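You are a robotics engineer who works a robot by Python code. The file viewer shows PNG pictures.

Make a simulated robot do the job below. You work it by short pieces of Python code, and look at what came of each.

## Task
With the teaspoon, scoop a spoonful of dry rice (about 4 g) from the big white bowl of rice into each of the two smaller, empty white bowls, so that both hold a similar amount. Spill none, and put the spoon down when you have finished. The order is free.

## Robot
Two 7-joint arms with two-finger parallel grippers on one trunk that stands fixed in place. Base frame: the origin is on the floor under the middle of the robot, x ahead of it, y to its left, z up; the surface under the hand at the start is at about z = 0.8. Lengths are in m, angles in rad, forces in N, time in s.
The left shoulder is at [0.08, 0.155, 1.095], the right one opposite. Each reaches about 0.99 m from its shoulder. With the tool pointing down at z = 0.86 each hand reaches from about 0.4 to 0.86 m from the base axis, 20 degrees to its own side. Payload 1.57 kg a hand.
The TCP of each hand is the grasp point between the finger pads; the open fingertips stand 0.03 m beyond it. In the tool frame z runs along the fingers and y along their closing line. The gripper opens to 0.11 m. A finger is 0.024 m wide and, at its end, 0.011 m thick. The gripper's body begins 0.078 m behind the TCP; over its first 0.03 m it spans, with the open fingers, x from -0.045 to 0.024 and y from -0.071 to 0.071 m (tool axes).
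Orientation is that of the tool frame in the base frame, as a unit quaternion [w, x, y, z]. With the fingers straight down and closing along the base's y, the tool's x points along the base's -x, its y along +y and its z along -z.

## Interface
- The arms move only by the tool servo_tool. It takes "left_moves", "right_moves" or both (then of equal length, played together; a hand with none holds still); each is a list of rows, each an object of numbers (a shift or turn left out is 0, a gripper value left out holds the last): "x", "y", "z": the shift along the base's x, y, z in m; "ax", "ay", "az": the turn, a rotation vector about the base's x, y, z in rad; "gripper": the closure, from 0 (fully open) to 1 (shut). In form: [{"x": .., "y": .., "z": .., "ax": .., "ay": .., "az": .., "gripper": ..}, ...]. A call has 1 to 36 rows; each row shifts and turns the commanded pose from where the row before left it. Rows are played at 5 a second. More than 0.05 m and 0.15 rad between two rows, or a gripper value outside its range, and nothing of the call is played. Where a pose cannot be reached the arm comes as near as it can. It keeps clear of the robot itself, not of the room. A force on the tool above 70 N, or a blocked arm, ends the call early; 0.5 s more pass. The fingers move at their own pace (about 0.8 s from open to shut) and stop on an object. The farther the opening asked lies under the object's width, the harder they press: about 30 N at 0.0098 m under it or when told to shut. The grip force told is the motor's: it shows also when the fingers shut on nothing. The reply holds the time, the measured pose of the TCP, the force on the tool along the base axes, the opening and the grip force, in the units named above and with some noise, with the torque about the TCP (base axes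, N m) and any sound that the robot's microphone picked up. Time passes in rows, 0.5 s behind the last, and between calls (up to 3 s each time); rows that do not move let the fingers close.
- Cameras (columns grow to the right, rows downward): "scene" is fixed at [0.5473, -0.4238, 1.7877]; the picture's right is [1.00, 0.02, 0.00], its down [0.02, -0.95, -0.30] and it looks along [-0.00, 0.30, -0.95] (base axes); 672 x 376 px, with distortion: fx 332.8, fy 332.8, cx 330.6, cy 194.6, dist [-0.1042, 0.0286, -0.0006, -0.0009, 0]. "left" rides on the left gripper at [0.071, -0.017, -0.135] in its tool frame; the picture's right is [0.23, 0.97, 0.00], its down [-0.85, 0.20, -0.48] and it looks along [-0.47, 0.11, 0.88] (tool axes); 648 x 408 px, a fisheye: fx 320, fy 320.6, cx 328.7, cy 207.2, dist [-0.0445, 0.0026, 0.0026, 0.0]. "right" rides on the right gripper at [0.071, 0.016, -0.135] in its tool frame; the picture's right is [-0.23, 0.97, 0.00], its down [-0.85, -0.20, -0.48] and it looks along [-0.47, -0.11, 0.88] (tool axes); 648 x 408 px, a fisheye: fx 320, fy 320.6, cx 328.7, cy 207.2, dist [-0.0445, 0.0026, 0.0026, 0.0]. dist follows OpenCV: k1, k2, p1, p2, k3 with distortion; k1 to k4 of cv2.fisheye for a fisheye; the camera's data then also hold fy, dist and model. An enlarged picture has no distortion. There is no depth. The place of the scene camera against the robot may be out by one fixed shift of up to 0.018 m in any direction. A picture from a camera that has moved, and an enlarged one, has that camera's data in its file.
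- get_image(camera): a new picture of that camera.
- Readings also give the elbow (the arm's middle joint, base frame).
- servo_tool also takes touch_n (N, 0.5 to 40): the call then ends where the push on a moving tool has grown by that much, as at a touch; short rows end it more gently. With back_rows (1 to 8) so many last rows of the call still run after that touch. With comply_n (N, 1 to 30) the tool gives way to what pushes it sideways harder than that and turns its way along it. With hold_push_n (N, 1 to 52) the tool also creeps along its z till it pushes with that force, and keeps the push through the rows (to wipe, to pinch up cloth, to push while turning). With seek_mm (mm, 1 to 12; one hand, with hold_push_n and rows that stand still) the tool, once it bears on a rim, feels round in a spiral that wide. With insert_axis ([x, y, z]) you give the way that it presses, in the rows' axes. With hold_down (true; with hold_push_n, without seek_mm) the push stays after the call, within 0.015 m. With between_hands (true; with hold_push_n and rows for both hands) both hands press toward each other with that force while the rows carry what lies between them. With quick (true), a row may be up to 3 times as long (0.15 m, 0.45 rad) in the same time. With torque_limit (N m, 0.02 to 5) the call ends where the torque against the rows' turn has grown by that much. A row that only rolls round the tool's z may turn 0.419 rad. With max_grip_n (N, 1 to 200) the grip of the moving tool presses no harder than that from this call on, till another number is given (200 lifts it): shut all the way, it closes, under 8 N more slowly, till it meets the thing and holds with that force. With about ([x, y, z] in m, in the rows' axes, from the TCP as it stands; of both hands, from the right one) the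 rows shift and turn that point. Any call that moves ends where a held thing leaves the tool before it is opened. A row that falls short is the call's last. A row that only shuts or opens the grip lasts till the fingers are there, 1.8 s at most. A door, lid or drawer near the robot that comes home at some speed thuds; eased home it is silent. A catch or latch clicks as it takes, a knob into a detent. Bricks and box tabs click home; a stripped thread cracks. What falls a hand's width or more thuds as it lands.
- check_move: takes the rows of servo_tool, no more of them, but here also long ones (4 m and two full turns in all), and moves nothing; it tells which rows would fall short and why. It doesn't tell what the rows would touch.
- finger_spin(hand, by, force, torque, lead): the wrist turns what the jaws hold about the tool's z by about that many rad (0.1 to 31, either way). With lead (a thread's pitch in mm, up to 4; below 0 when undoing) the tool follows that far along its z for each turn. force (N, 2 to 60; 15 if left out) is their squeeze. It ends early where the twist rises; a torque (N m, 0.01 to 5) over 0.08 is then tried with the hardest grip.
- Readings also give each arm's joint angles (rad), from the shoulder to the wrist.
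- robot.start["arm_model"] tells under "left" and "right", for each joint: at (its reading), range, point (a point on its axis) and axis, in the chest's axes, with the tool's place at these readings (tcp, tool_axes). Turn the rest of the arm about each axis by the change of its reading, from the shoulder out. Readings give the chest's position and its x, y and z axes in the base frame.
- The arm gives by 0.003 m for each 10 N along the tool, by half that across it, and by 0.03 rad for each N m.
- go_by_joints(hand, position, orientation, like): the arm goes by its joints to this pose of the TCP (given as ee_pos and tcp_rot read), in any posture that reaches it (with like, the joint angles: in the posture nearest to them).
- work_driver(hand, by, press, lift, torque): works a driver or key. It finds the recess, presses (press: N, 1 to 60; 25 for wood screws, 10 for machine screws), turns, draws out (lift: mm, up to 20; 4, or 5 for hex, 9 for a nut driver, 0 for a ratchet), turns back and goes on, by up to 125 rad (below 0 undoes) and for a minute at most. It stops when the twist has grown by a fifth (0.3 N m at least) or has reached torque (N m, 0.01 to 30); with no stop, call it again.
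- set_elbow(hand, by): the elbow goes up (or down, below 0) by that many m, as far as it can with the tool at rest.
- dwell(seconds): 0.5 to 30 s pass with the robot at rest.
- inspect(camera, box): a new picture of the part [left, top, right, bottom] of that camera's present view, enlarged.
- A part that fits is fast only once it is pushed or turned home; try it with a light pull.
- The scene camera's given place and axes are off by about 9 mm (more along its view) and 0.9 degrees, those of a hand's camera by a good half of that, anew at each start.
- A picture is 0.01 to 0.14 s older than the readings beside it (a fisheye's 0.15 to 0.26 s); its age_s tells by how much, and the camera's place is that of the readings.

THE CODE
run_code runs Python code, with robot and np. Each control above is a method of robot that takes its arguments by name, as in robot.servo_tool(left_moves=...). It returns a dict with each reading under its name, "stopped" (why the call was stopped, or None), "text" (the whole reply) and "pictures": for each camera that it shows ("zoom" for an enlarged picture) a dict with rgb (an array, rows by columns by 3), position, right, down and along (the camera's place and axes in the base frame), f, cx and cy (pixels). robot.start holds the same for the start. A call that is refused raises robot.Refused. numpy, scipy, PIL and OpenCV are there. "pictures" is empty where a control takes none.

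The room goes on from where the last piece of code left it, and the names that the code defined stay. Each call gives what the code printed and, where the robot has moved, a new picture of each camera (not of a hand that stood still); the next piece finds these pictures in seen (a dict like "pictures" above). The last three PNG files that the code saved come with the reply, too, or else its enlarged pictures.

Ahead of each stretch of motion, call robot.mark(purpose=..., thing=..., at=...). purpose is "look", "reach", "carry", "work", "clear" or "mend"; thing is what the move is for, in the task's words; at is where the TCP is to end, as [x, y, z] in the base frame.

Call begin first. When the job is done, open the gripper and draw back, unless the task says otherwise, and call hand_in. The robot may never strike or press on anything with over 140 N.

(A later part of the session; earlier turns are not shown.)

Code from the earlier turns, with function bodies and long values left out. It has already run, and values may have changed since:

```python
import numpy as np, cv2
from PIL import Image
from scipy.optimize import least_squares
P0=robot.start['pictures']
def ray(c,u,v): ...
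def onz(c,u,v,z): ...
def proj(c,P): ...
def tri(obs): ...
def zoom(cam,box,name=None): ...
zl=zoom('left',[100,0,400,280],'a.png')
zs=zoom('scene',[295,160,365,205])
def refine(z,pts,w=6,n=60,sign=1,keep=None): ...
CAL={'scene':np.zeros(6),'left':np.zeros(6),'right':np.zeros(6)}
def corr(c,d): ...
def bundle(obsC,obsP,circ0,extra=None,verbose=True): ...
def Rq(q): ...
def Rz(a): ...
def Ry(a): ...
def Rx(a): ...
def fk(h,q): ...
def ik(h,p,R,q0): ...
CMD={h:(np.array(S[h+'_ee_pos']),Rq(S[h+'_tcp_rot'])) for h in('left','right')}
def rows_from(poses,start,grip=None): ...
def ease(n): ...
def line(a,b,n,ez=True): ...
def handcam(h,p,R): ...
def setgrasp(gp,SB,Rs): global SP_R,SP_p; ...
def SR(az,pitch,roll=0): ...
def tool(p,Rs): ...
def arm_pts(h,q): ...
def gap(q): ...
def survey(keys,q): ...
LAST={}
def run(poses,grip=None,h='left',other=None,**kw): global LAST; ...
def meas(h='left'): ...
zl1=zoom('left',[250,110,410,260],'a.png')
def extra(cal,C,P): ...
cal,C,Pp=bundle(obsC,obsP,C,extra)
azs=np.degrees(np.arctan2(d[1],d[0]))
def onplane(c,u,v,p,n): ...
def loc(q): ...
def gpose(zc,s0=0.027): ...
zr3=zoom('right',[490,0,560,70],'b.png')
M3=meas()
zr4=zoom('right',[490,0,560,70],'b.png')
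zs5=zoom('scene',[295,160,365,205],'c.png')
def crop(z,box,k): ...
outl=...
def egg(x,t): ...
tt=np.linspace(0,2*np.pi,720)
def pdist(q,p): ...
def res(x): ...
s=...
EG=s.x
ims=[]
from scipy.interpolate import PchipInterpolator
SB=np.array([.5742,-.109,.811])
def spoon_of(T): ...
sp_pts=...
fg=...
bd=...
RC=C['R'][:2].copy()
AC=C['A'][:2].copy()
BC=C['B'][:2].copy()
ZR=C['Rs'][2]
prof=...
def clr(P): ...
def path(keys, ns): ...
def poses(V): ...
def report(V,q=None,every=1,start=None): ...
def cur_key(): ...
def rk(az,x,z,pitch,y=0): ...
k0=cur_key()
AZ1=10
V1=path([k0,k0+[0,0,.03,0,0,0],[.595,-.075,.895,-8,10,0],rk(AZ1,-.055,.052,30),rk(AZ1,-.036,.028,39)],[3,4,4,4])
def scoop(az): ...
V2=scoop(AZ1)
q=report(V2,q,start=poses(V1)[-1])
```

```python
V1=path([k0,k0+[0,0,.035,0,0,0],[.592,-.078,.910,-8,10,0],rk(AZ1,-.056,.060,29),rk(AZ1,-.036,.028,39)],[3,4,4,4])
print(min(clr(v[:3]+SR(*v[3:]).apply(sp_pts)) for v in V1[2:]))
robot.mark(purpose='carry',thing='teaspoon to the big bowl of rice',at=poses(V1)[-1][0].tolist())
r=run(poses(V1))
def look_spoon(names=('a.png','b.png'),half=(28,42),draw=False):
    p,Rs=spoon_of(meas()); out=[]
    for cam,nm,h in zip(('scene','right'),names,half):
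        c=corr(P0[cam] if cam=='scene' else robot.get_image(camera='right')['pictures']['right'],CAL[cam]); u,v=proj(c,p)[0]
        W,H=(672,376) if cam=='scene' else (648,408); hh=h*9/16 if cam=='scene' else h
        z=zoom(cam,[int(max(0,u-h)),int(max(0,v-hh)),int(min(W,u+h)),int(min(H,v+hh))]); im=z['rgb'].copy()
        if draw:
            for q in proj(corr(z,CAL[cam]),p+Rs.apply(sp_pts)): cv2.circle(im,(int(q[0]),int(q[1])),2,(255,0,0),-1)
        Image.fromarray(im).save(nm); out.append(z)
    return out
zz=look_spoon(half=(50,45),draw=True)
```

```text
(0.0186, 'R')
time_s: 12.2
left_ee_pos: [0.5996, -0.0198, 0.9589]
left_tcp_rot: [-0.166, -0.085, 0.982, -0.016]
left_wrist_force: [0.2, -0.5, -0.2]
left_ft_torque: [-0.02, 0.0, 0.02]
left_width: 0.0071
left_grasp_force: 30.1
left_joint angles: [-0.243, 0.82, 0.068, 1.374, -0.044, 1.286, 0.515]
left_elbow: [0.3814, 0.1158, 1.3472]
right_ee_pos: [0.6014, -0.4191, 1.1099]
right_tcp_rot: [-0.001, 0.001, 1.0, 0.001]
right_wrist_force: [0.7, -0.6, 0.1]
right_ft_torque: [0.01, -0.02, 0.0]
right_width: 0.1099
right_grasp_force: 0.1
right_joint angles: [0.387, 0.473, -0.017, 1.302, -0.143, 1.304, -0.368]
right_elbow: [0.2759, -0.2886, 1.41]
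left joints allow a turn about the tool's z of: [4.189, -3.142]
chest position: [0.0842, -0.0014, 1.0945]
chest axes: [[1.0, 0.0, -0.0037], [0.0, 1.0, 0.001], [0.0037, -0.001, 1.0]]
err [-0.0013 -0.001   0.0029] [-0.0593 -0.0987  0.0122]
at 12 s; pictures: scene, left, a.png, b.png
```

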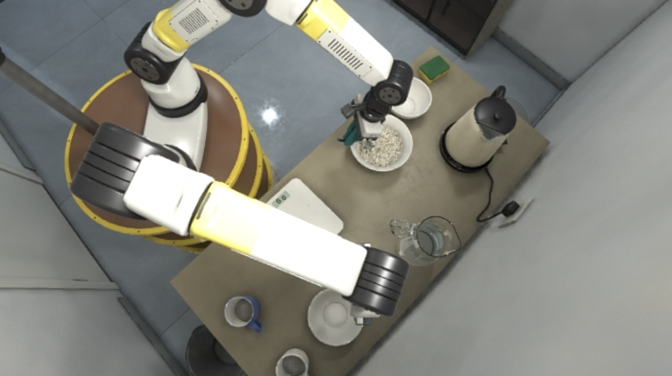

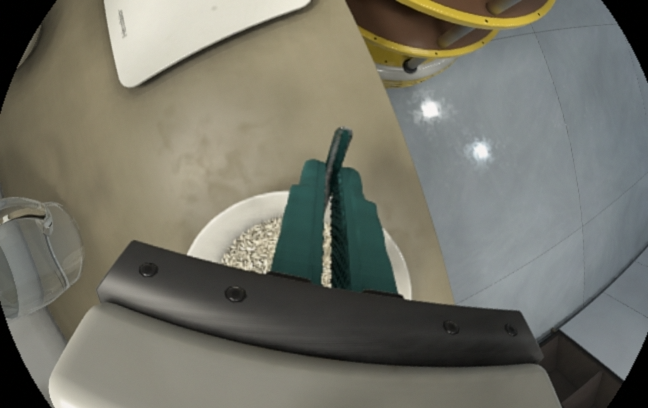

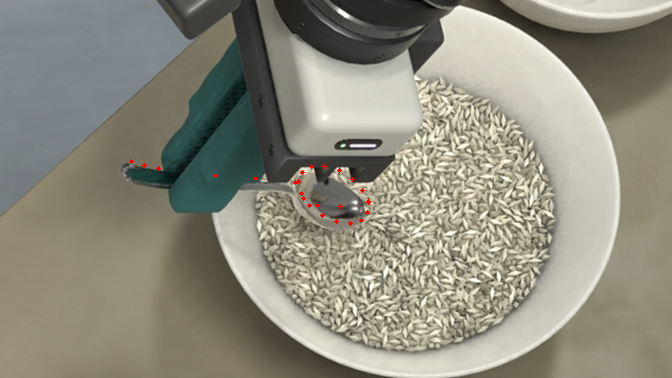

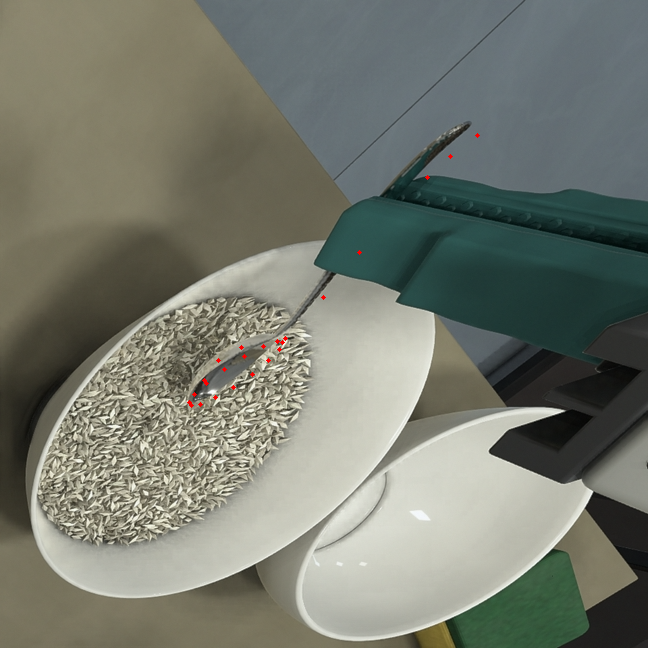

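```python
V2=scoop(AZ1)
robot.mark(purpose='work',thing='scoop a spoonful of rice from the big bowl',at=poses(V2)[-1][0].tolist())
r=run(poses(V2),touch_n=4.0)
zz=look_spoon(half=(30,25))
zh=zoom('left',[260,110,400,290],'c.png')
```

```text
time_s: 18.5
left_ee_pos: [0.6433, -0.0103, 0.9247]
left_tcp_rot: [0.171, -0.085, 0.982, 0.013]
left_wrist_force: [0.2, 0.2, -0.7]
left_ft_torque: [-0.01, 0.02, 0.03]
left_width: 0.0071
left_grasp_force: 30.1
left_joint angles: [-0.572, 0.682, -0.274, 1.827, -0.361, 0.426, 0.836]
left_elbow: [0.3183, 0.0613, 1.3937]
right_ee_pos: [0.6016, -0.4191, 1.1098]
right_tcp_rot: [-0.001, 0.001, 1.0, 0.001]
right_wrist_force: [0.0, 0.2, 0.0]
right_ft_torque: [-0.01, 0.01, -0.01]
right_width: 0.1099
right_grasp_force: 0.1
right_joint angles: [0.386, 0.475, -0.017, 1.3, -0.143, 1.306, -0.368]
right_elbow: [0.2768, -0.2888, 1.4128]
left joints allow a turn about the tool's z of: [4.538, -3.316]
chest position: [0.084, -0.0015, 1.0945]
chest axes: [[1.0, 0.0, -0.0035], [0.0, 1.0, 0.0011], [0.0035, -0.0011, 1.0]]
err [-0.0015  0.0008  0.0009] [-0.165  -0.0604 -0.0054]
at 19 s; pictures: scene, left, a.png, b.png, c.png
```

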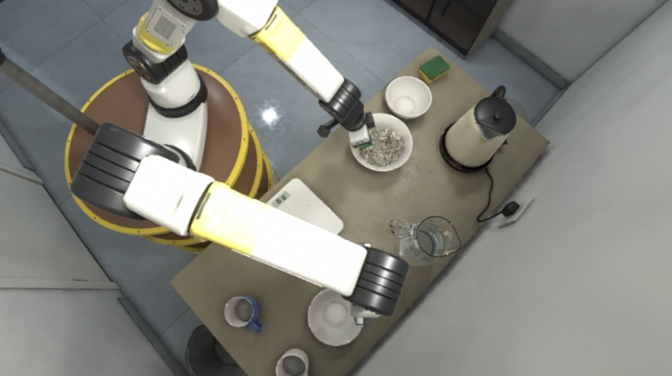

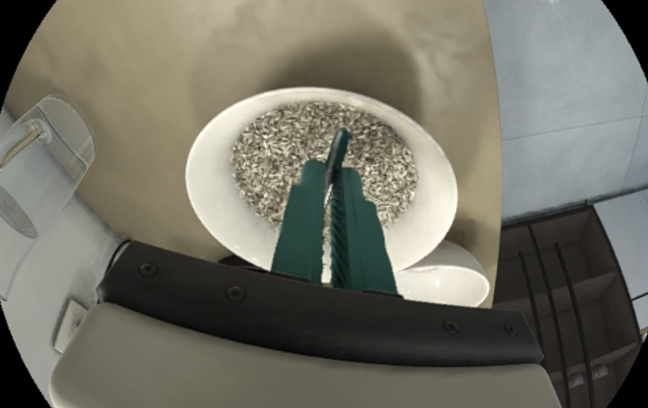

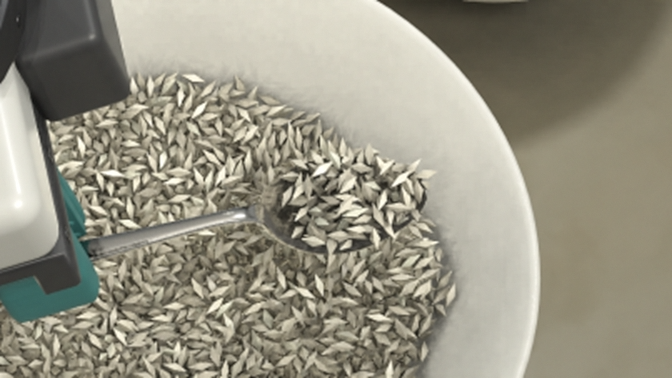

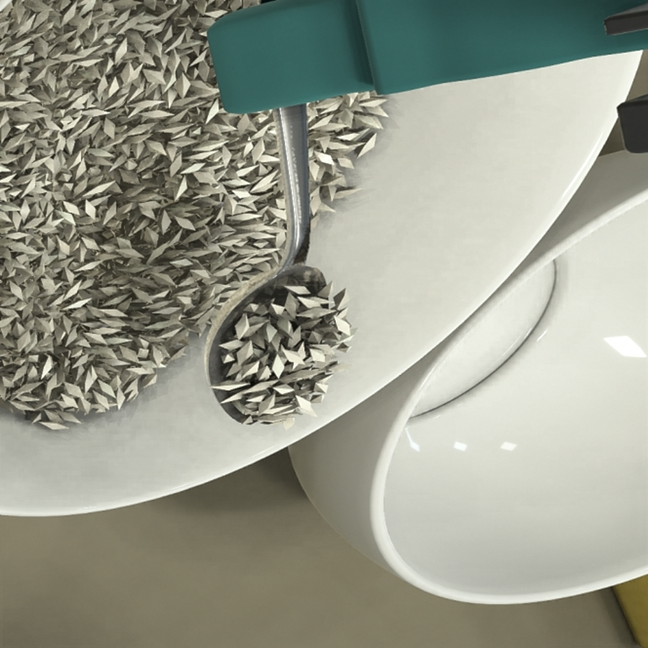

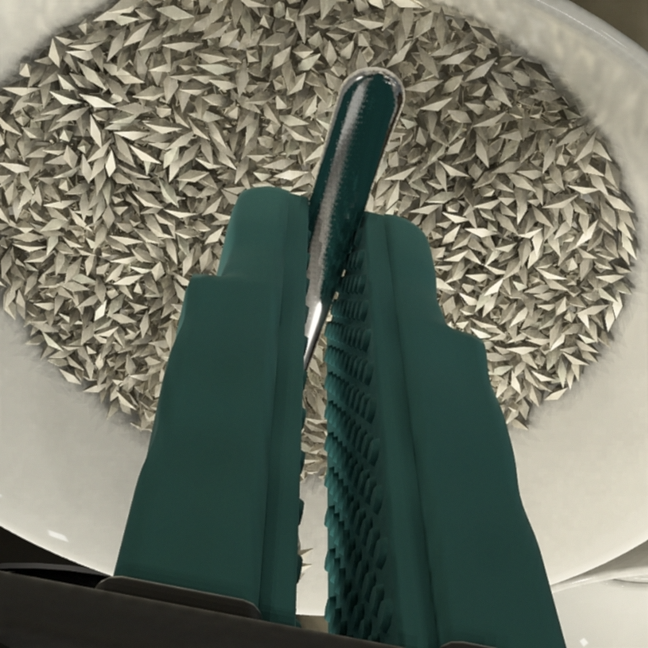

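```python
zz=look_spoon(half=(14,14),draw=True)
load1=zz
p,Rs=spoon_of(meas()); print(p,Rs.as_euler('ZYX',degrees=True))
for z,c in zip(zz,('scene','right')):
    d=p-z['position']; print(c,np.degrees(np.arccos(-d[2]/np.linalg.norm(d))),z['f'],z['rgb'].shape)
```

```text
[0.7317 0.0041 0.9066] [ 9.9946 -0.0309 -0.173 ]
scene 27.867577199314358 4672.4 (378, 672, 3)
right 53.148587661280466 2381.6 (648, 648, 3)
at 19 s; pictures: a.png, b.png
```

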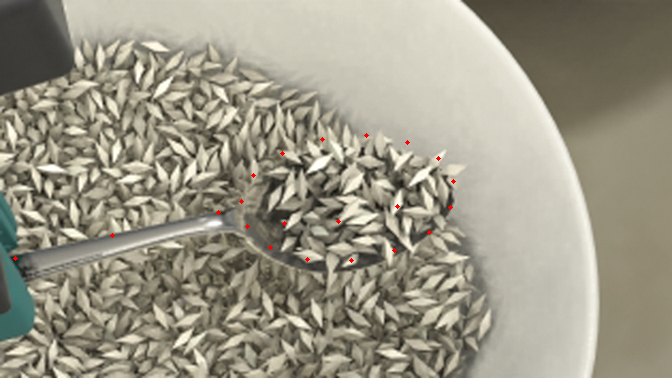

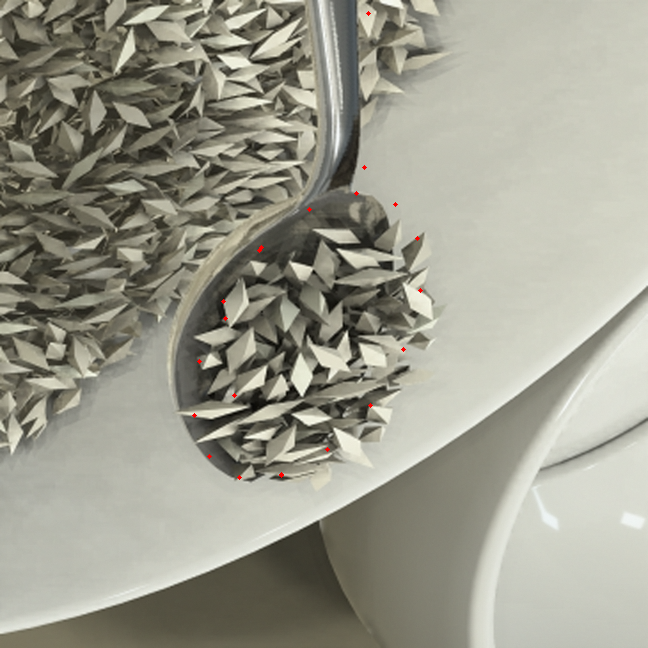

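```python
cs=corr(zz[0],CAL['scene']); cr=corr(zz[1],CAL['right'])
for nm,a,b in [('g1',(352,182),(373,355)),('g2',(320,163),(418,300)),('tipg',(450,171),(352,445)),('side',(389,250),(208,410)),('side2',(310,240),(237,303)),('neck',(232,220),(337,165))]:
    P,e=tri([(cs,*a),(cr,*b)]); print(nm,Rs.inv().apply(P-p)*1000,e)
Image.fromarray(np.hstack([crop(zz[0],(215,90,475,300),3)[:630],crop(zz[1],(150,180,465,495),2)[:630]])).save('a.png')
```

```text
g1 [-0.9958 -0.6285  8.9678] [0.0, 0.0]
g2 [-6.2073  5.6853  7.11  ] [0.0003, 0.0003]
tipg [18.8426  1.9132  4.7712] [0.0025, 0.0025]
side [  5.131  -13.7316   1.8808] [0.0001, 0.0001]
side2 [-8.7477 -7.1685 -2.639 ] [0.0005, 0.0005]
neck [-25.3897   0.8278  -1.9121] [0.0014, 0.0014]
at 19 s; pictures: a.png
```

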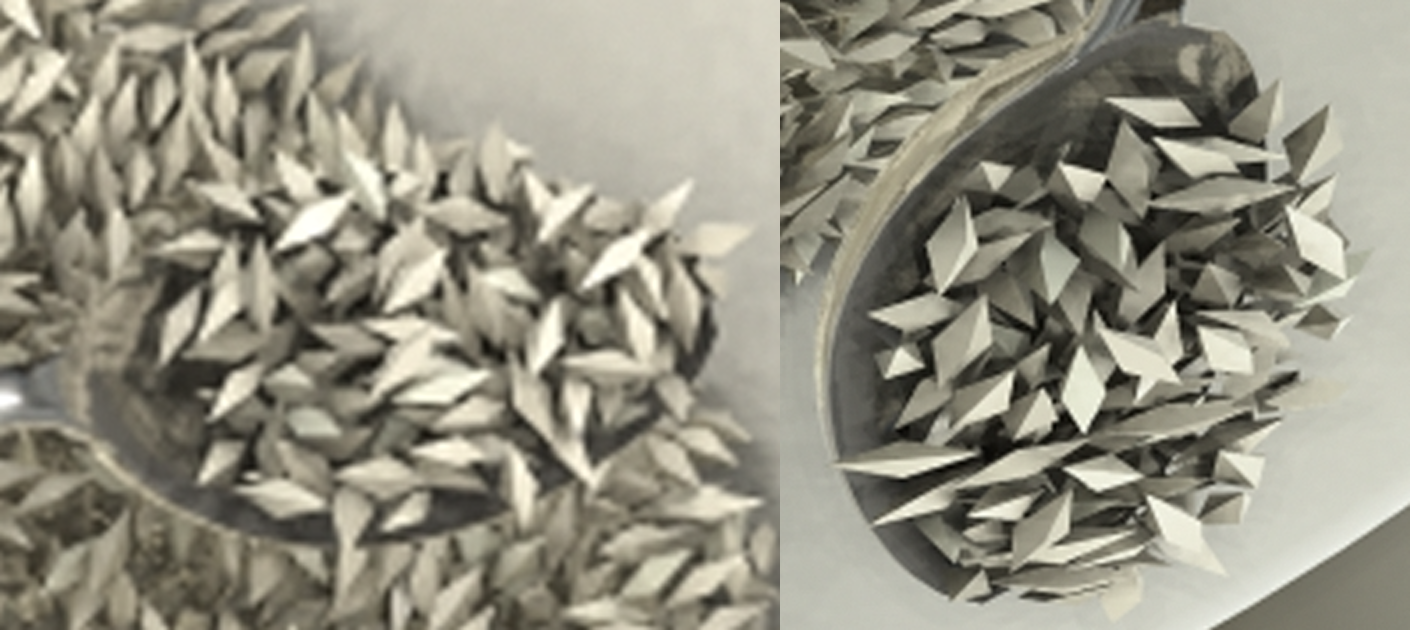

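```python
def bk(c,az,x,y,z,pitch,roll): return np.r_[c+Rz(az).apply([x,y,0])[:2],z,az,pitch,roll]
k0=cur_key()
kA=bk(AC,28,.006,0,.903,-3,0)
t=np.arange(1,14)/13; mj=10*t**3-15*t**4+6*t**5
V3=k0+(kA-k0)*mj[:,None]; V3[:,2]+=0.012*np.sin(np.pi*mj); V3[:,4]+=-2*np.sin(np.pi*mj)
q=report(V3,every=2)
V4=path([kA,bk(AC,30,.006,0,.875,14,-6),bk(AC,33,.0,-.004,.851,32,-22),bk(AC,37,-.005,-.006,.845,50,-43),bk(AC,42,-.005,-.006,.848,68,-70)],[4,5,5,7])
q=report(V4,q,start=poses(V3)[-1])
print(np.degrees(np.arccos(SR(*V4[-1,3:]).apply([0,0,1])[2])))
print(robot.check_move(left_moves=rows_from(poses(V3)+poses(V4),CMD['left']))['text'])
```

```text
0 [0.733 0.004 0.906] [10. -0.  0.] sp (0.0203, 'R') fg (0.0339, 'R') bd (0.1038, 'R') step 0.001 0.001 q4,6 [1.81 0.44] e0.000 gap 0.171
2 [0.739 0.017 0.909] [12. -1.  0.] sp (0.0264, 'R') fg (0.0367, 'R') bd (0.1047, 'R') step 0.009 0.020 q4,6 [1.81 0.43] e0.000 gap 0.171
4 [0.752 0.051 0.914] [15. -2.  0.] sp (0.021, 'R') fg (0.0333, 'R') bd (0.1064, 'R') step 0.018 0.040 q4,6 [1.8  0.41] e0.000 gap 0.172
6 [0.769 0.097 0.916] [20. -4.  0.] sp (0.0257, 'R') fg (0.0115, 'R') bd (0.1051, 'R') step 0.022 0.046 q4,6 [1.76 0.41] e0.000 gap 0.173
8 [0.786 0.139 0.91 ] [25. -4.  0.] sp (0.0102, 'R') fg (0.0046, 'R') bd (0.0991, 'R') step 0.019 0.037 q4,6 [1.7  0.44] e0.000 gap 0.175
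10 [0.795 0.163 0.904] [27. -3.  0.] sp (0.0199, 'R') fg (0.0213, 'A') bd (0.095, 'R') step 0.009 0.018 q4,6 [1.66 0.46] e0.000 gap 0.176
12 [0.797 0.168 0.903] [28. -3.  0.] sp (0.0233, 'R') fg (0.0184, 'A') bd (0.0939, 'R') step 0.001 0.001 q4,6 [1.65 0.46] e0.000 gap 0.177
0 [0.797 0.168 0.9  ] [28. -1. -1.] sp (0.0229, 'R') fg (0.0186, 'A') bd (0.0955, 'R') step 0.001 0.035 q4,6 [1.62 0.5 ] e0.000 gap 0.178
1 [0.797 0.168 0.892] [29.  4. -2.] sp (0.0221, 'R') fg (0.0185, 'A') bd (0.0991, 'R') step 0.002 0.085 q4,6 [1.56 0.59] e0.000 gap 0.18
2 [0.797 0.168 0.883] [29.  9. -4.] sp (0.0219, 'R') fg (0.0182, 'A') bd (0.103, 'R') step 0.003 0.104 q4,6 [1.48 0.69] e0.000 gap 0.18
3 [0.797 0.168 0.875] [30. 14. -6.] sp (0.0207, 'A') fg (0.0167, 'A') bd (0.1014, 'kettle') step 0.003 0.094 q4,6 [1.41 0.78] e0.000 gap 0.18
4 [0.796 0.168 0.869] [31. 18. -8.] sp (0.0198, 'A') fg (0.015, 'A') bd (0.0996, 'kettle') step 0.002 0.080 q4,6 [1.36 0.84] e0.000 gap 0.18
5 [0.796 0.166 0.863] [ 31.  21. -11.] sp (0.0185, 'A') fg (0.013, 'A') bd (0.0994, 'kettle') step 0.002 0.084 q4,6 [1.32 0.88] e0.000 gap 0.18
6 [0.795 0.165 0.858] [ 32.  25. -15.] sp (0.0174, 'A') fg (0.0112, 'A') bd (0.0999, 'A') step 0.002 0.089 q4,6 [1.29 0.92] e0.000 gap 0.18
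7 [0.794 0.163 0.854] [ 32.  28. -18.] sp (0.0172, 'A') fg (0.0101, 'A') bd (0.093, 'A') step 0.002 0.092 q4,6 [1.27 0.95] e0.000 gap 0.18
8 [0.794 0.162 0.851] [ 33.  32. -22.] sp (0.0185, 'A') fg (0.0105, 'A') bd (0.0876, 'A') step 0.002 0.094 q4,6 [1.24 0.98] e0.000 gap 0.18
9 [0.793 0.161 0.849] [ 34.  36. -26.] sp (0.0209, 'A') fg (0.0119, 'A') bd (0.083, 'A') step 0.003 0.099 q4,6 [1.22 1.01] e0.000 gap 0.18
10 [0.792 0.159 0.848] [ 35.  39. -30.] sp (0.0212, 'A') fg (0.0136, 'A') bd (0.0786, 'A') step 0.003 0.106 q4,6 [1.21 1.02] e0.000 gap 0.18
11 [0.792 0.158 0.846] [ 35.  43. -34.] sp (0.0188, 'A') fg (0.0157, 'A') bd (0.0747, 'A') step 0.003 0.109 q4,6 [1.2  1.03] e0.000 gap 0.18
12 [0.791 0.158 0.845] [ 36.  47. -39.] sp (0.0169, 'A') fg (0.0181, 'A') bd (0.0707, 'A') step 0.003 0.107 q4,6 [1.21 1.02] e0.000 gap 0.18
13 [0.791 0.157 0.845] [ 37.  50. -43.] sp (0.0158, 'A') fg (0.021, 'A') bd (0.0677, 'A') step 0.004 0.101 q4,6 [1.23 1.01] e0.000 gap 0.18
14 [0.791 0.157 0.845] [ 38.  53. -47.] sp (0.0152, 'A') fg (0.0245, 'A') bd (0.0655, 'A') step 0.004 0.106 q4,6 [1.26 0.98] e0.000 gap 0.18
15 [0.791 0.157 0.846] [ 39.  57. -52.] sp (0.0149, 'A') fg (0.0285, 'A') bd (0.0637, 'A') step 0.004 0.118 q4,6 [1.3  0.94] e0.000 gap 0.18
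16 [0.791 0.157 0.846] [ 40.  60. -58.] sp (0.015, 'A') fg (0.0327, 'A') bd (0.0626, 'A') step 0.004 0.119 q4,6 [1.35 0.89] e0.000 gap 0.18
17 [0.791 0.157 0.847] [ 41.  63. -62.] sp (0.0152, 'A') fg (0.0367, 'A') bd (0.0617, 'A') step 0.004 0.111 q4,6 [1.4  0.84] e0.000 gap 0.18
18 [0.792 0.157 0.847] [ 41.  66. -66.] sp (0.0155, 'A') fg (0.04, 'A') bd (0.0608, 'A') step 0.003 0.092 q4,6 [1.44 0.79] e0.000 gap 0.18
19 [0.792 0.157 0.848] [ 42.  67. -69.] sp (0.0158, 'A') fg (0.0422, 'A') bd (0.0603, 'A') step 0.002 0.063 q4,6 [1.48 0.75] e0.000 gap 0.18
20 [0.792 0.157 0.848] [ 42.  68. -70.] sp (0.0159, 'A') fg (0.0431, 'A') bd (0.0602, 'A') step 0.001 0.023 q4,6 [1.49 0.74] e0.000 gap 0.18
82.63885885591603
every row is in reach
at 19 s; pictures: scene
```

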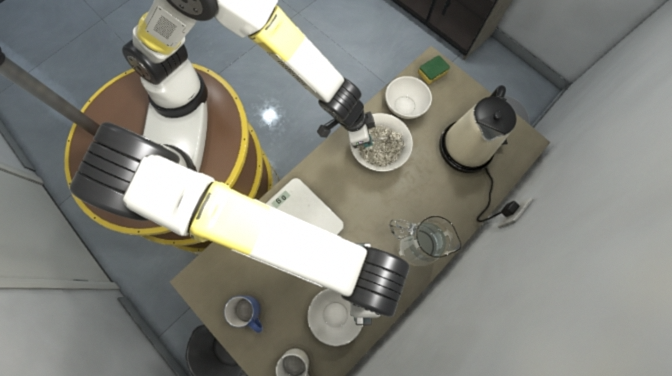

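```python
kA=bk(AC,28,.010,0,.912,-3,0)
t=np.arange(1,15)/14; mj=10*t**3-15*t**4+6*t**5
V3=k0+(kA-k0)*mj[:,None]; V3[:,2]+=0.016*np.sin(np.pi*mj); V3[:,4]+=-1.5*np.sin(np.pi*mj)
print(min(clr(T[0]+T[1].apply(fg)) for T in poses(V3)),min(clr(v[:3]+SR(*v[3:]).apply(sp_pts)) for v in V3))
robot.mark(purpose='carry',thing='spoonful of rice to the first empty bowl',at=poses(V3)[-1][0].tolist())
r=run(poses(V3))
zz=look_spoon(half=(50,25))
```

```text
(0.0148, 'R') (0.02, 'R')
time_s: 21.8
left_ee_pos: [0.7188, 0.1279, 0.9255]
left_tcp_rot: [0.192, -0.236, 0.951, 0.05]
left_wrist_force: [0.1, -0.4, -0.7]
left_ft_torque: [-0.05, 0.03, 0.01]
left_width: 0.0071
left_grasp_force: 30.1
left_joint angles: [-0.377, 0.75, -0.342, 1.651, -0.342, 0.485, 0.899]
left_elbow: [0.3564, 0.1043, 1.3705]
right_ee_pos: [0.6016, -0.419, 1.1099]
right_tcp_rot: [-0.001, 0.001, 1.0, 0.001]
right_wrist_force: [0.5, 0.0, -0.3]
right_ft_torque: [0.02, 0.01, -0.01]
right_width: 0.1099
right_grasp_force: 0.1
right_joint angles: [0.386, 0.475, -0.017, 1.302, -0.143, 1.304, -0.368]
right_elbow: [0.2802, -0.2879, 1.4085]
left joints allow a turn about the tool's z of: [4.538, -3.142]
chest position: [0.0842, -0.0012, 1.0945]
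chest axes: [[1.0, 0.0, -0.0037], [0.0, 1.0, 0.0009], [0.0037, -0.0009, 1.0]]
err [-0.0011 -0.0006  0.    ] [ 0.333  -0.0327  0.0625]
at 22 s; pictures: scene, left, a.png, b.png
```

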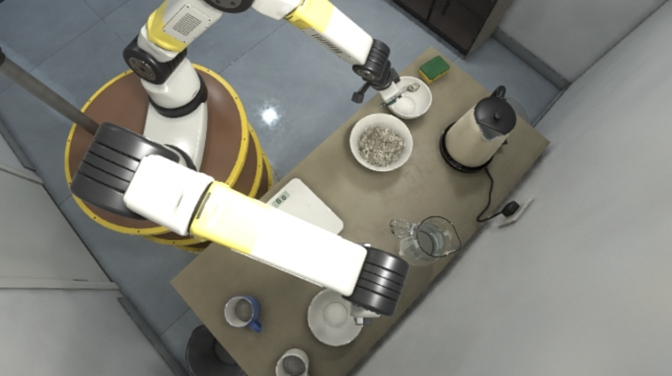

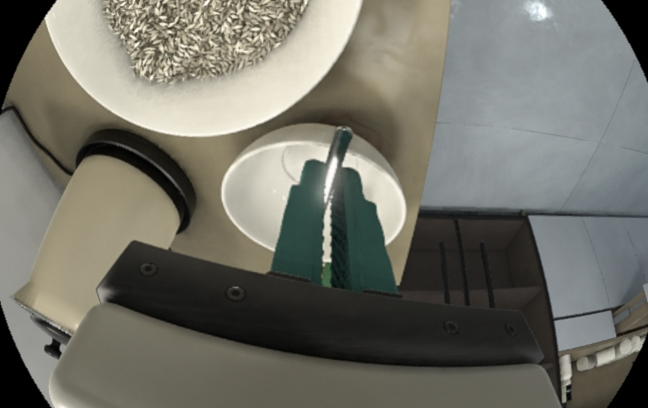

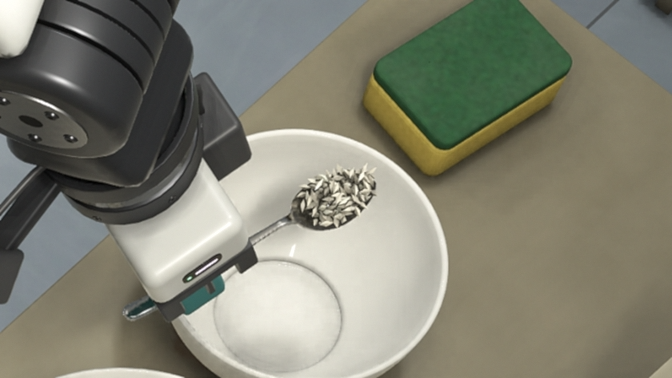

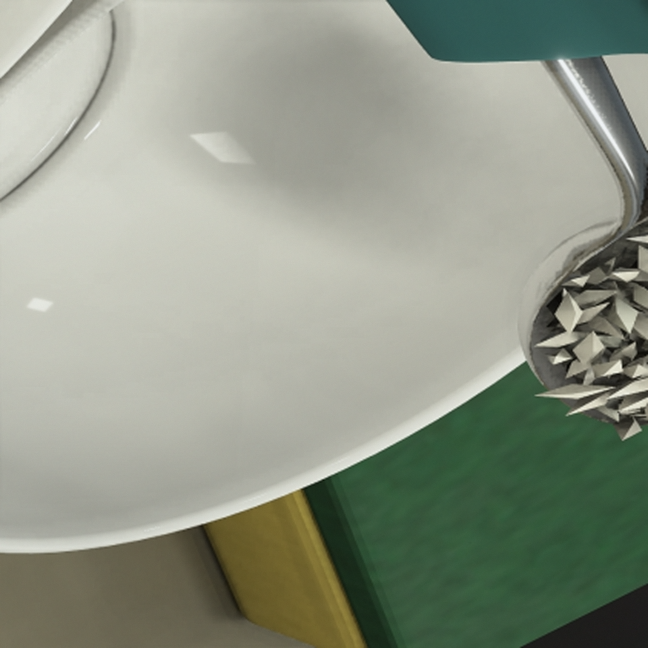

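```python
def overlay(names,fn='a.png'):
    z=zoom('left',[160,0,490,280]); im=z['rgb'].copy(); c=corr(z,CAL['left'])
    for k in names:
        t=np.linspace(0,6.28,50); P=np.c_[C[k][0]+C[k][3]*np.cos(t),C[k][1]+C[k][3]*np.sin(t),C[k][2]+0*t]
        for q in proj(c,P): cv2.circle(im,(int(np.clip(q[0],-9,999)),int(np.clip(q[1],-9,999))),2,(255,0,0),-1)
    Image.fromarray(im).save(fn); return z
zA=overlay(['A','R','Ab'])
V4=path([kA,bk(AC,30,.011,0,.880,14,-6),bk(AC,33,.006,-.004,.853,32,-22),bk(AC,37,-.001,-.006,.846,50,-43),bk(AC,42,-.003,-.006,.848,68,-70)],[4,5,5,7])
q=report(V4,every=2)
```

```text
0 [0.8   0.17  0.908] [28. -1. -1.] sp (0.0279, 'R') fg (0.0243, 'A') bd (0.104, 'R') step 0.001 0.035 q4,6 [1.61 0.53] e0.000 gap 0.179
2 [0.801 0.171 0.889] [29.  9. -4.] sp (0.0271, 'R') fg (0.0206, 'A') bd (0.1027, 'kettle') step 0.004 0.104 q4,6 [1.46 0.71] e0.000 gap 0.18
4 [0.801 0.17  0.873] [31. 18. -8.] sp (0.026, 'A') fg (0.0181, 'A') bd (0.0969, 'kettle') step 0.003 0.080 q4,6 [1.34 0.86] e0.000 gap 0.18
6 [0.8   0.168 0.861] [ 32.  25. -15.] sp (0.0231, 'A') fg (0.0158, 'A') bd (0.0984, 'kettle') step 0.002 0.089 q4,6 [1.26 0.94] e0.000 gap 0.18
8 [0.799 0.165 0.853] [ 33.  32. -22.] sp (0.0236, 'A') fg (0.0161, 'A') bd (0.089, 'A') step 0.002 0.094 q4,6 [1.21 1.  ] e0.000 gap 0.18
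10 [0.797 0.163 0.849] [ 35.  39. -30.] sp (0.0227, 'A') fg (0.0181, 'A') bd (0.0794, 'A') step 0.003 0.106 q4,6 [1.18 1.04] e0.000 gap 0.18
12 [0.795 0.16  0.846] [ 36.  47. -39.] sp (0.018, 'A') fg (0.0215, 'A') bd (0.0715, 'A') step 0.003 0.107 q4,6 [1.19 1.03] e0.000 gap 0.18
14 [0.794 0.16  0.846] [ 38.  53. -47.] sp (0.0161, 'A') fg (0.0273, 'A') bd (0.066, 'A') step 0.004 0.106 q4,6 [1.24 0.99] e0.000 gap 0.18
16 [0.793 0.159 0.847] [ 40.  60. -58.] sp (0.0156, 'A') fg (0.0348, 'A') bd (0.0625, 'A') step 0.004 0.119 q4,6 [1.33 0.89] e0.000 gap 0.18
18 [0.793 0.159 0.848] [ 41.  66. -66.] sp (0.0157, 'A') fg (0.0414, 'A') bd (0.0608, 'A') step 0.003 0.092 q4,6 [1.43 0.78] e0.000 gap 0.18
20 [0.793 0.159 0.848] [ 42.  68. -70.] sp (0.0159, 'A') fg (0.0442, 'A') bd (0.06, 'A') step 0.001 0.023 q4,6 [1.48 0.73] e0.000 gap 0.18
at 22 s; pictures: a.png
```

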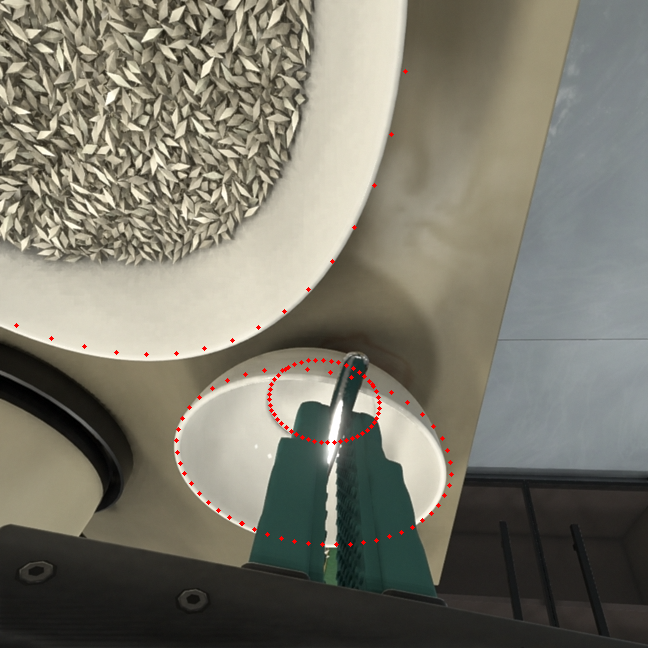

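```python
robot.mark(purpose='work',thing='tip the rice into the first empty bowl',at=poses(V4)[-1][0].tolist())
r=run(poses(V4))
zz=look_spoon(half=(50,35))
zh=zoom('left',[260,110,400,290],'c.png')
```

```text
time_s: 26.9
left_ee_pos: [0.7576, 0.1518, 0.935]
left_tcp_rot: [0.162, 0.639, -0.557, 0.504]
left_wrist_force: [0.3, -0.2, -0.2]
left_ft_torque: [-0.02, 0.01, 0.01]
left_width: 0.0071
left_grasp_force: 29.8
left_joint angles: [0.632, 0.965, 0.487, 1.508, 0.937, 0.719, 0.543]
left_elbow: [0.3643, 0.372, 1.2577]
right_ee_pos: [0.6017, -0.4173, 1.1106]
right_tcp_rot: [-0.001, 0.001, 1.0, 0.0]
right_wrist_force: [0.3, -0.7, 0.1]
right_ft_torque: [-0.01, -0.02, -0.02]
right_width: 0.1099
right_grasp_force: 0.1
right_joint angles: [0.387, 0.475, -0.017, 1.302, -0.143, 1.304, -0.368]
right_elbow: [0.2802, -0.2879, 1.4085]
left joints allow a turn about the tool's z of: [4.887, -2.618]
chest position: [0.0841, 0.0009, 1.095]
chest axes: [[1.0, 0.0, -0.0037], [0.0, 1.0, 0.0], [0.0037, 0.0, 1.0]]
err [-0.0025 -0.0006  0.0021] [ 0.3817  0.106  -0.0071]
at 27 s; pictures: scene, left, a.png, b.png, c.png
```

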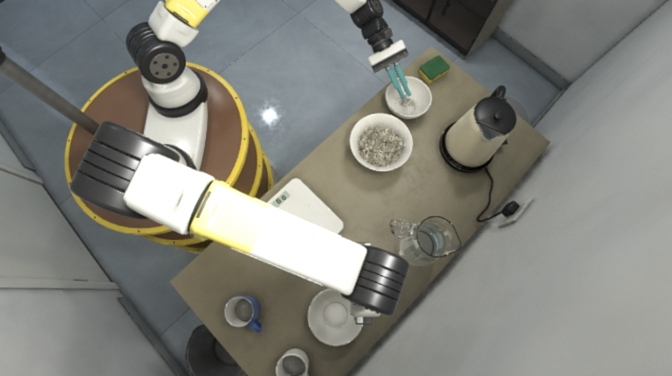

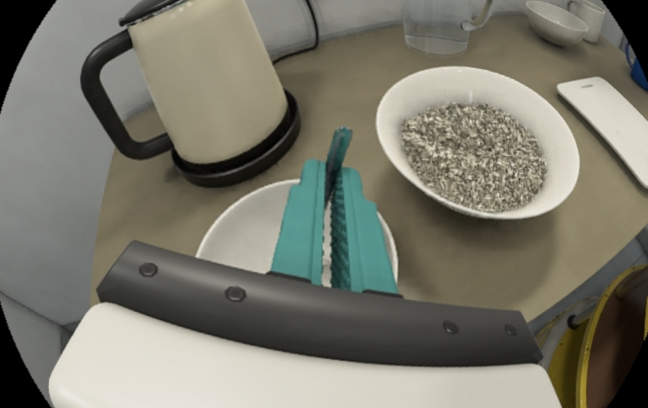

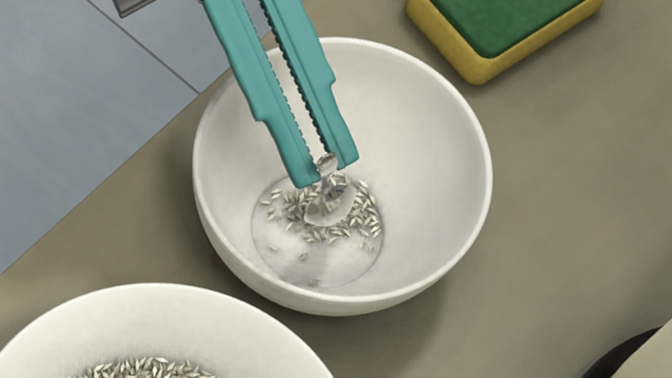

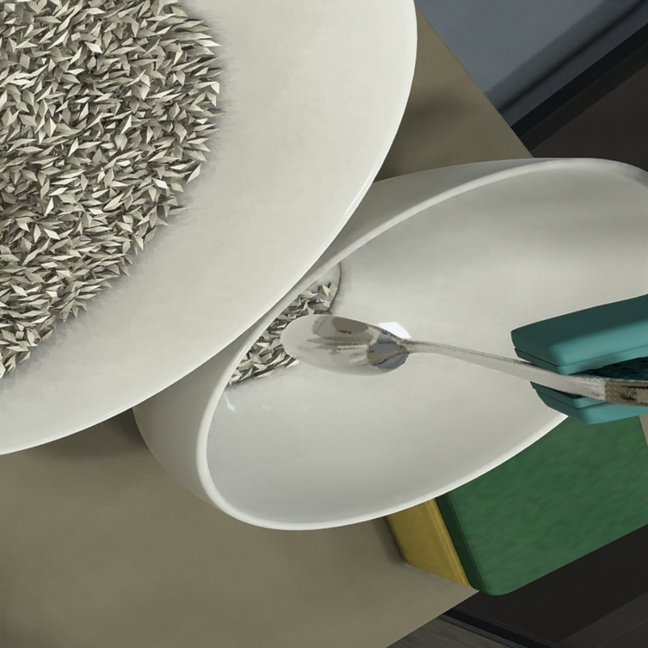

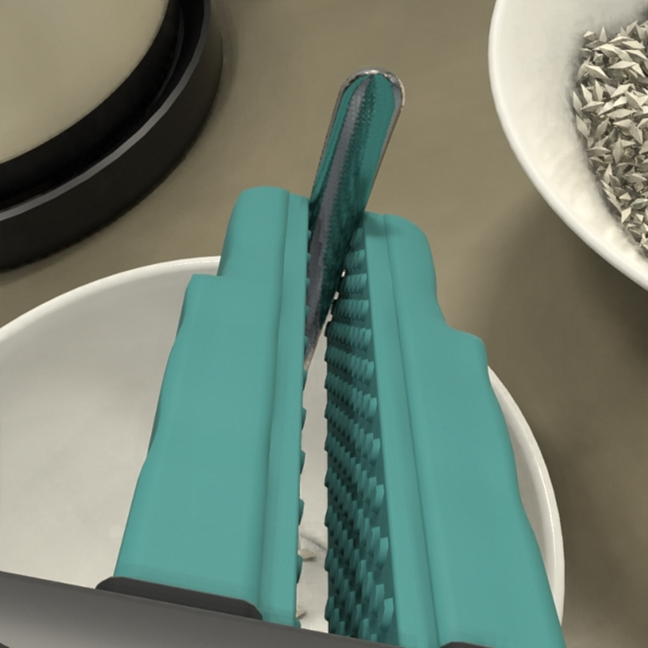

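```python
zoom('left',[360,50,600,240],'a.png'); zoom('scene',[345,108,420,178],'b.png')
k0=cur_key(); print(k0)
AZ2=-25
V5=path([k0,bk(AC,36,-.012,-.008,.885,58,-55),[.745,.115,.922,15,45,-28],rk(AZ2+12,-.026,.056,39,y=.030)+[0,0,0,0,0,-6],rk(AZ2,-.036,.028,39)],[4,6,5,5])
q=report(V5)
V6=scoop(AZ2); q=report(V6,q,every=4,start=poses(V5)[-1])
print(robot.check_move(left_moves=rows_from(poses(V5)+poses(V6)[1::2],CMD['left']))['text'])
```

```text
[  0.7931   0.1587   0.848   42.      68.     -70.    ]
0 [0.793 0.158 0.852] [ 41.  67. -68.] sp (0.0204, 'A') fg (0.0462, 'A') bd (0.0643, 'A') step 0.004 0.042 q4,6 [1.46 0.76] e0.000 gap 0.18
1 [0.791 0.156 0.863] [ 40.  64. -65.] sp (0.031, 'A') fg (0.0515, 'A') bd (0.0737, 'A') step 0.010 0.103 q4,6 [1.42 0.82] e0.000 gap 0.18
2 [0.789 0.154 0.875] [ 38.  61. -60.] sp (0.0437, 'A') fg (0.059, 'A') bd (0.0859, 'A') step 0.012 0.130 q4,6 [1.36 0.91] e0.000 gap 0.18
3 [0.786 0.152 0.885] [ 36.  58. -55.] sp (0.0479, 'A') fg (0.0654, 'R') bd (0.097, 'A') step 0.011 0.124 q4,6 [1.3  0.99] e0.000 gap 0.18
4 [0.783 0.148 0.893] [ 34.  56. -51.] sp (0.047, 'A') fg (0.0678, 'R') bd (0.1058, 'A') step 0.010 0.118 q4,6 [1.25 1.07] e0.000 gap 0.18
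5 [0.777 0.144 0.901] [ 31.  53. -46.] sp (0.0456, 'A') fg (0.0708, 'R') bd (0.1158, 'A') step 0.011 0.130 q4,6 [1.19 1.16] e0.000 gap 0.18
6 [0.771 0.138 0.909] [ 27.  51. -42.] sp (0.0447, 'A') fg (0.0741, 'R') bd (0.1262, 'A') step 0.012 0.139 q4,6 [1.14 1.24] e0.000 gap 0.18
7 [0.763 0.131 0.916] [ 23.  49. -37.] sp (0.0431, 'A') fg (0.077, 'R') bd (0.1226, 'kettle') step 0.013 0.144 q4,6 [1.1  1.32] e0.000 gap 0.18
8 [0.754 0.124 0.92 ] [ 19.  47. -33.] sp (0.0411, 'A') fg (0.0787, 'R') bd (0.1159, 'kettle') step 0.013 0.146 q4,6 [1.07 1.39] e0.000 gap 0.18
9 [0.745 0.115 0.922] [ 15.  45. -28.] sp (0.0397, 'A') fg (0.0783, 'R') bd (0.1131, 'kettle') step 0.013 0.146 q4,6 [1.05 1.44] e0.000 gap 0.18
10 [0.733 0.102 0.922] [ 10.  43. -23.] sp (0.0281, 'R') fg (0.0757, 'R') bd (0.1158, 'kettle') step 0.017 0.163 q4,6 [1.06 1.47] e0.000 gap 0.18
11 [0.716 0.082 0.92 ] [  4.  42. -18.] sp (0.0199, 'R') fg (0.0727, 'R') bd (0.1267, 'kettle') step 0.023 0.185 q4,6 [1.11 1.48] e0.000 gap 0.18
12 [0.699 0.061 0.918] [ -3.  40. -13.] sp (0.0262, 'R') fg (0.0699, 'R') bd (0.1421, 'kettle') step 0.024 0.184 q4,6 [1.18 1.46] e0.000 gap 0.18
13 [0.684 0.043 0.916] [-9. 39. -9.] sp (0.0405, 'R') fg (0.0674, 'R') bd (0.1538, 'R') step 0.020 0.160 q4,6 [1.24 1.44] e0.000 gap 0.18
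14 [0.675 0.031 0.914] [-13.  39.  -6.] sp (0.0477, 'R') fg (0.065, 'R') bd (0.1523, 'R') step 0.012 0.114 q4,6 [1.27 1.43] e0.000 gap 0.18
15 [0.671 0.025 0.909] [-16.  39.  -4.] sp (0.0477, 'R') fg (0.0609, 'R') bd (0.1487, 'R') step 0.007 0.083 q4,6 [1.29 1.43] e0.000 gap 0.18
16 [0.667 0.02  0.902] [-20.  39.  -3.] sp (0.0436, 'R') fg (0.0541, 'R') bd (0.143, 'R') step 0.008 0.078 q4,6 [1.31 1.42] e0.000 gap 0.18
17 [0.664 0.016 0.894] [-22.  39.  -1.] sp (0.0387, 'R') fg (0.0467, 'R') bd (0.1368, 'R') step 0.008 0.065 q4,6 [1.33 1.4 ] e0.000 gap 0.18
18 [0.662 0.013 0.888] [-24.  39.  -0.] sp (0.0347, 'R') fg (0.0408, 'R') bd (0.132, 'R') step 0.006 0.045 q4,6 [1.34 1.39] e0.000 gap 0.18
19 [0.661 0.012 0.886] [-25.  39.   0.] sp (0.0329, 'R') fg (0.0383, 'R') bd (0.13, 'R') step 0.003 0.017 q4,6 [1.34 1.38] e0.000 gap 0.18
0 [0.663 0.011 0.883] [-25.  39.   0.] sp (0.0324, 'R') fg (0.0357, 'R') bd (0.1276, 'R') step 0.003 0.001 q4,6 [1.34 1.38] e0.000 gap 0.18
4 [0.681 0.002 0.856] [-25.  38.   0.] sp (0.0215, 'R') fg (0.0149, 'R') bd (0.1011, 'R') step 0.007 0.006 q4,6 [1.28 1.35] e0.000 gap 0.18
8 [ 0.697 -0.005  0.846] [-25.  33.   0.] sp (0.0104, 'R') fg (0.0063, 'R') bd (0.0916, 'R') step 0.004 0.027 q4,6 [1.32 1.23] e0.000 gap 0.18
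12 [ 0.713 -0.012  0.847] [-25.  26.   0.] sp (0.0074, 'R') fg (0.0106, 'R') bd (0.0912, 'R') step 0.003 0.035 q4,6 [1.42 1.06] e0.000 gap 0.18
16 [ 0.726 -0.019  0.856] [-25.  16.   0.] sp (0.004, 'R') fg (0.015, 'R') bd (0.0881, 'R') step 0.001 0.041 q4,6 [1.59 0.79] e0.000 gap 0.18
20 [ 0.732 -0.022  0.876] [-25.   5.   0.] sp (0.0102, 'R') fg (0.0219, 'R') bd (0.0863, 'R') step 0.002 0.053 q4,6 [1.76 0.51] e0.000 gap 0.18
24 [ 0.73  -0.021  0.903] [-25.   0.   0.] sp (0.0191, 'R') fg (0.0327, 'R') bd (0.1018, 'R') step 0.005 0.011 q4,6 [1.84 0.41] e0.000 gap 0.18
every row is in reach
at 27 s; pictures: scene, a.png, b.png
```

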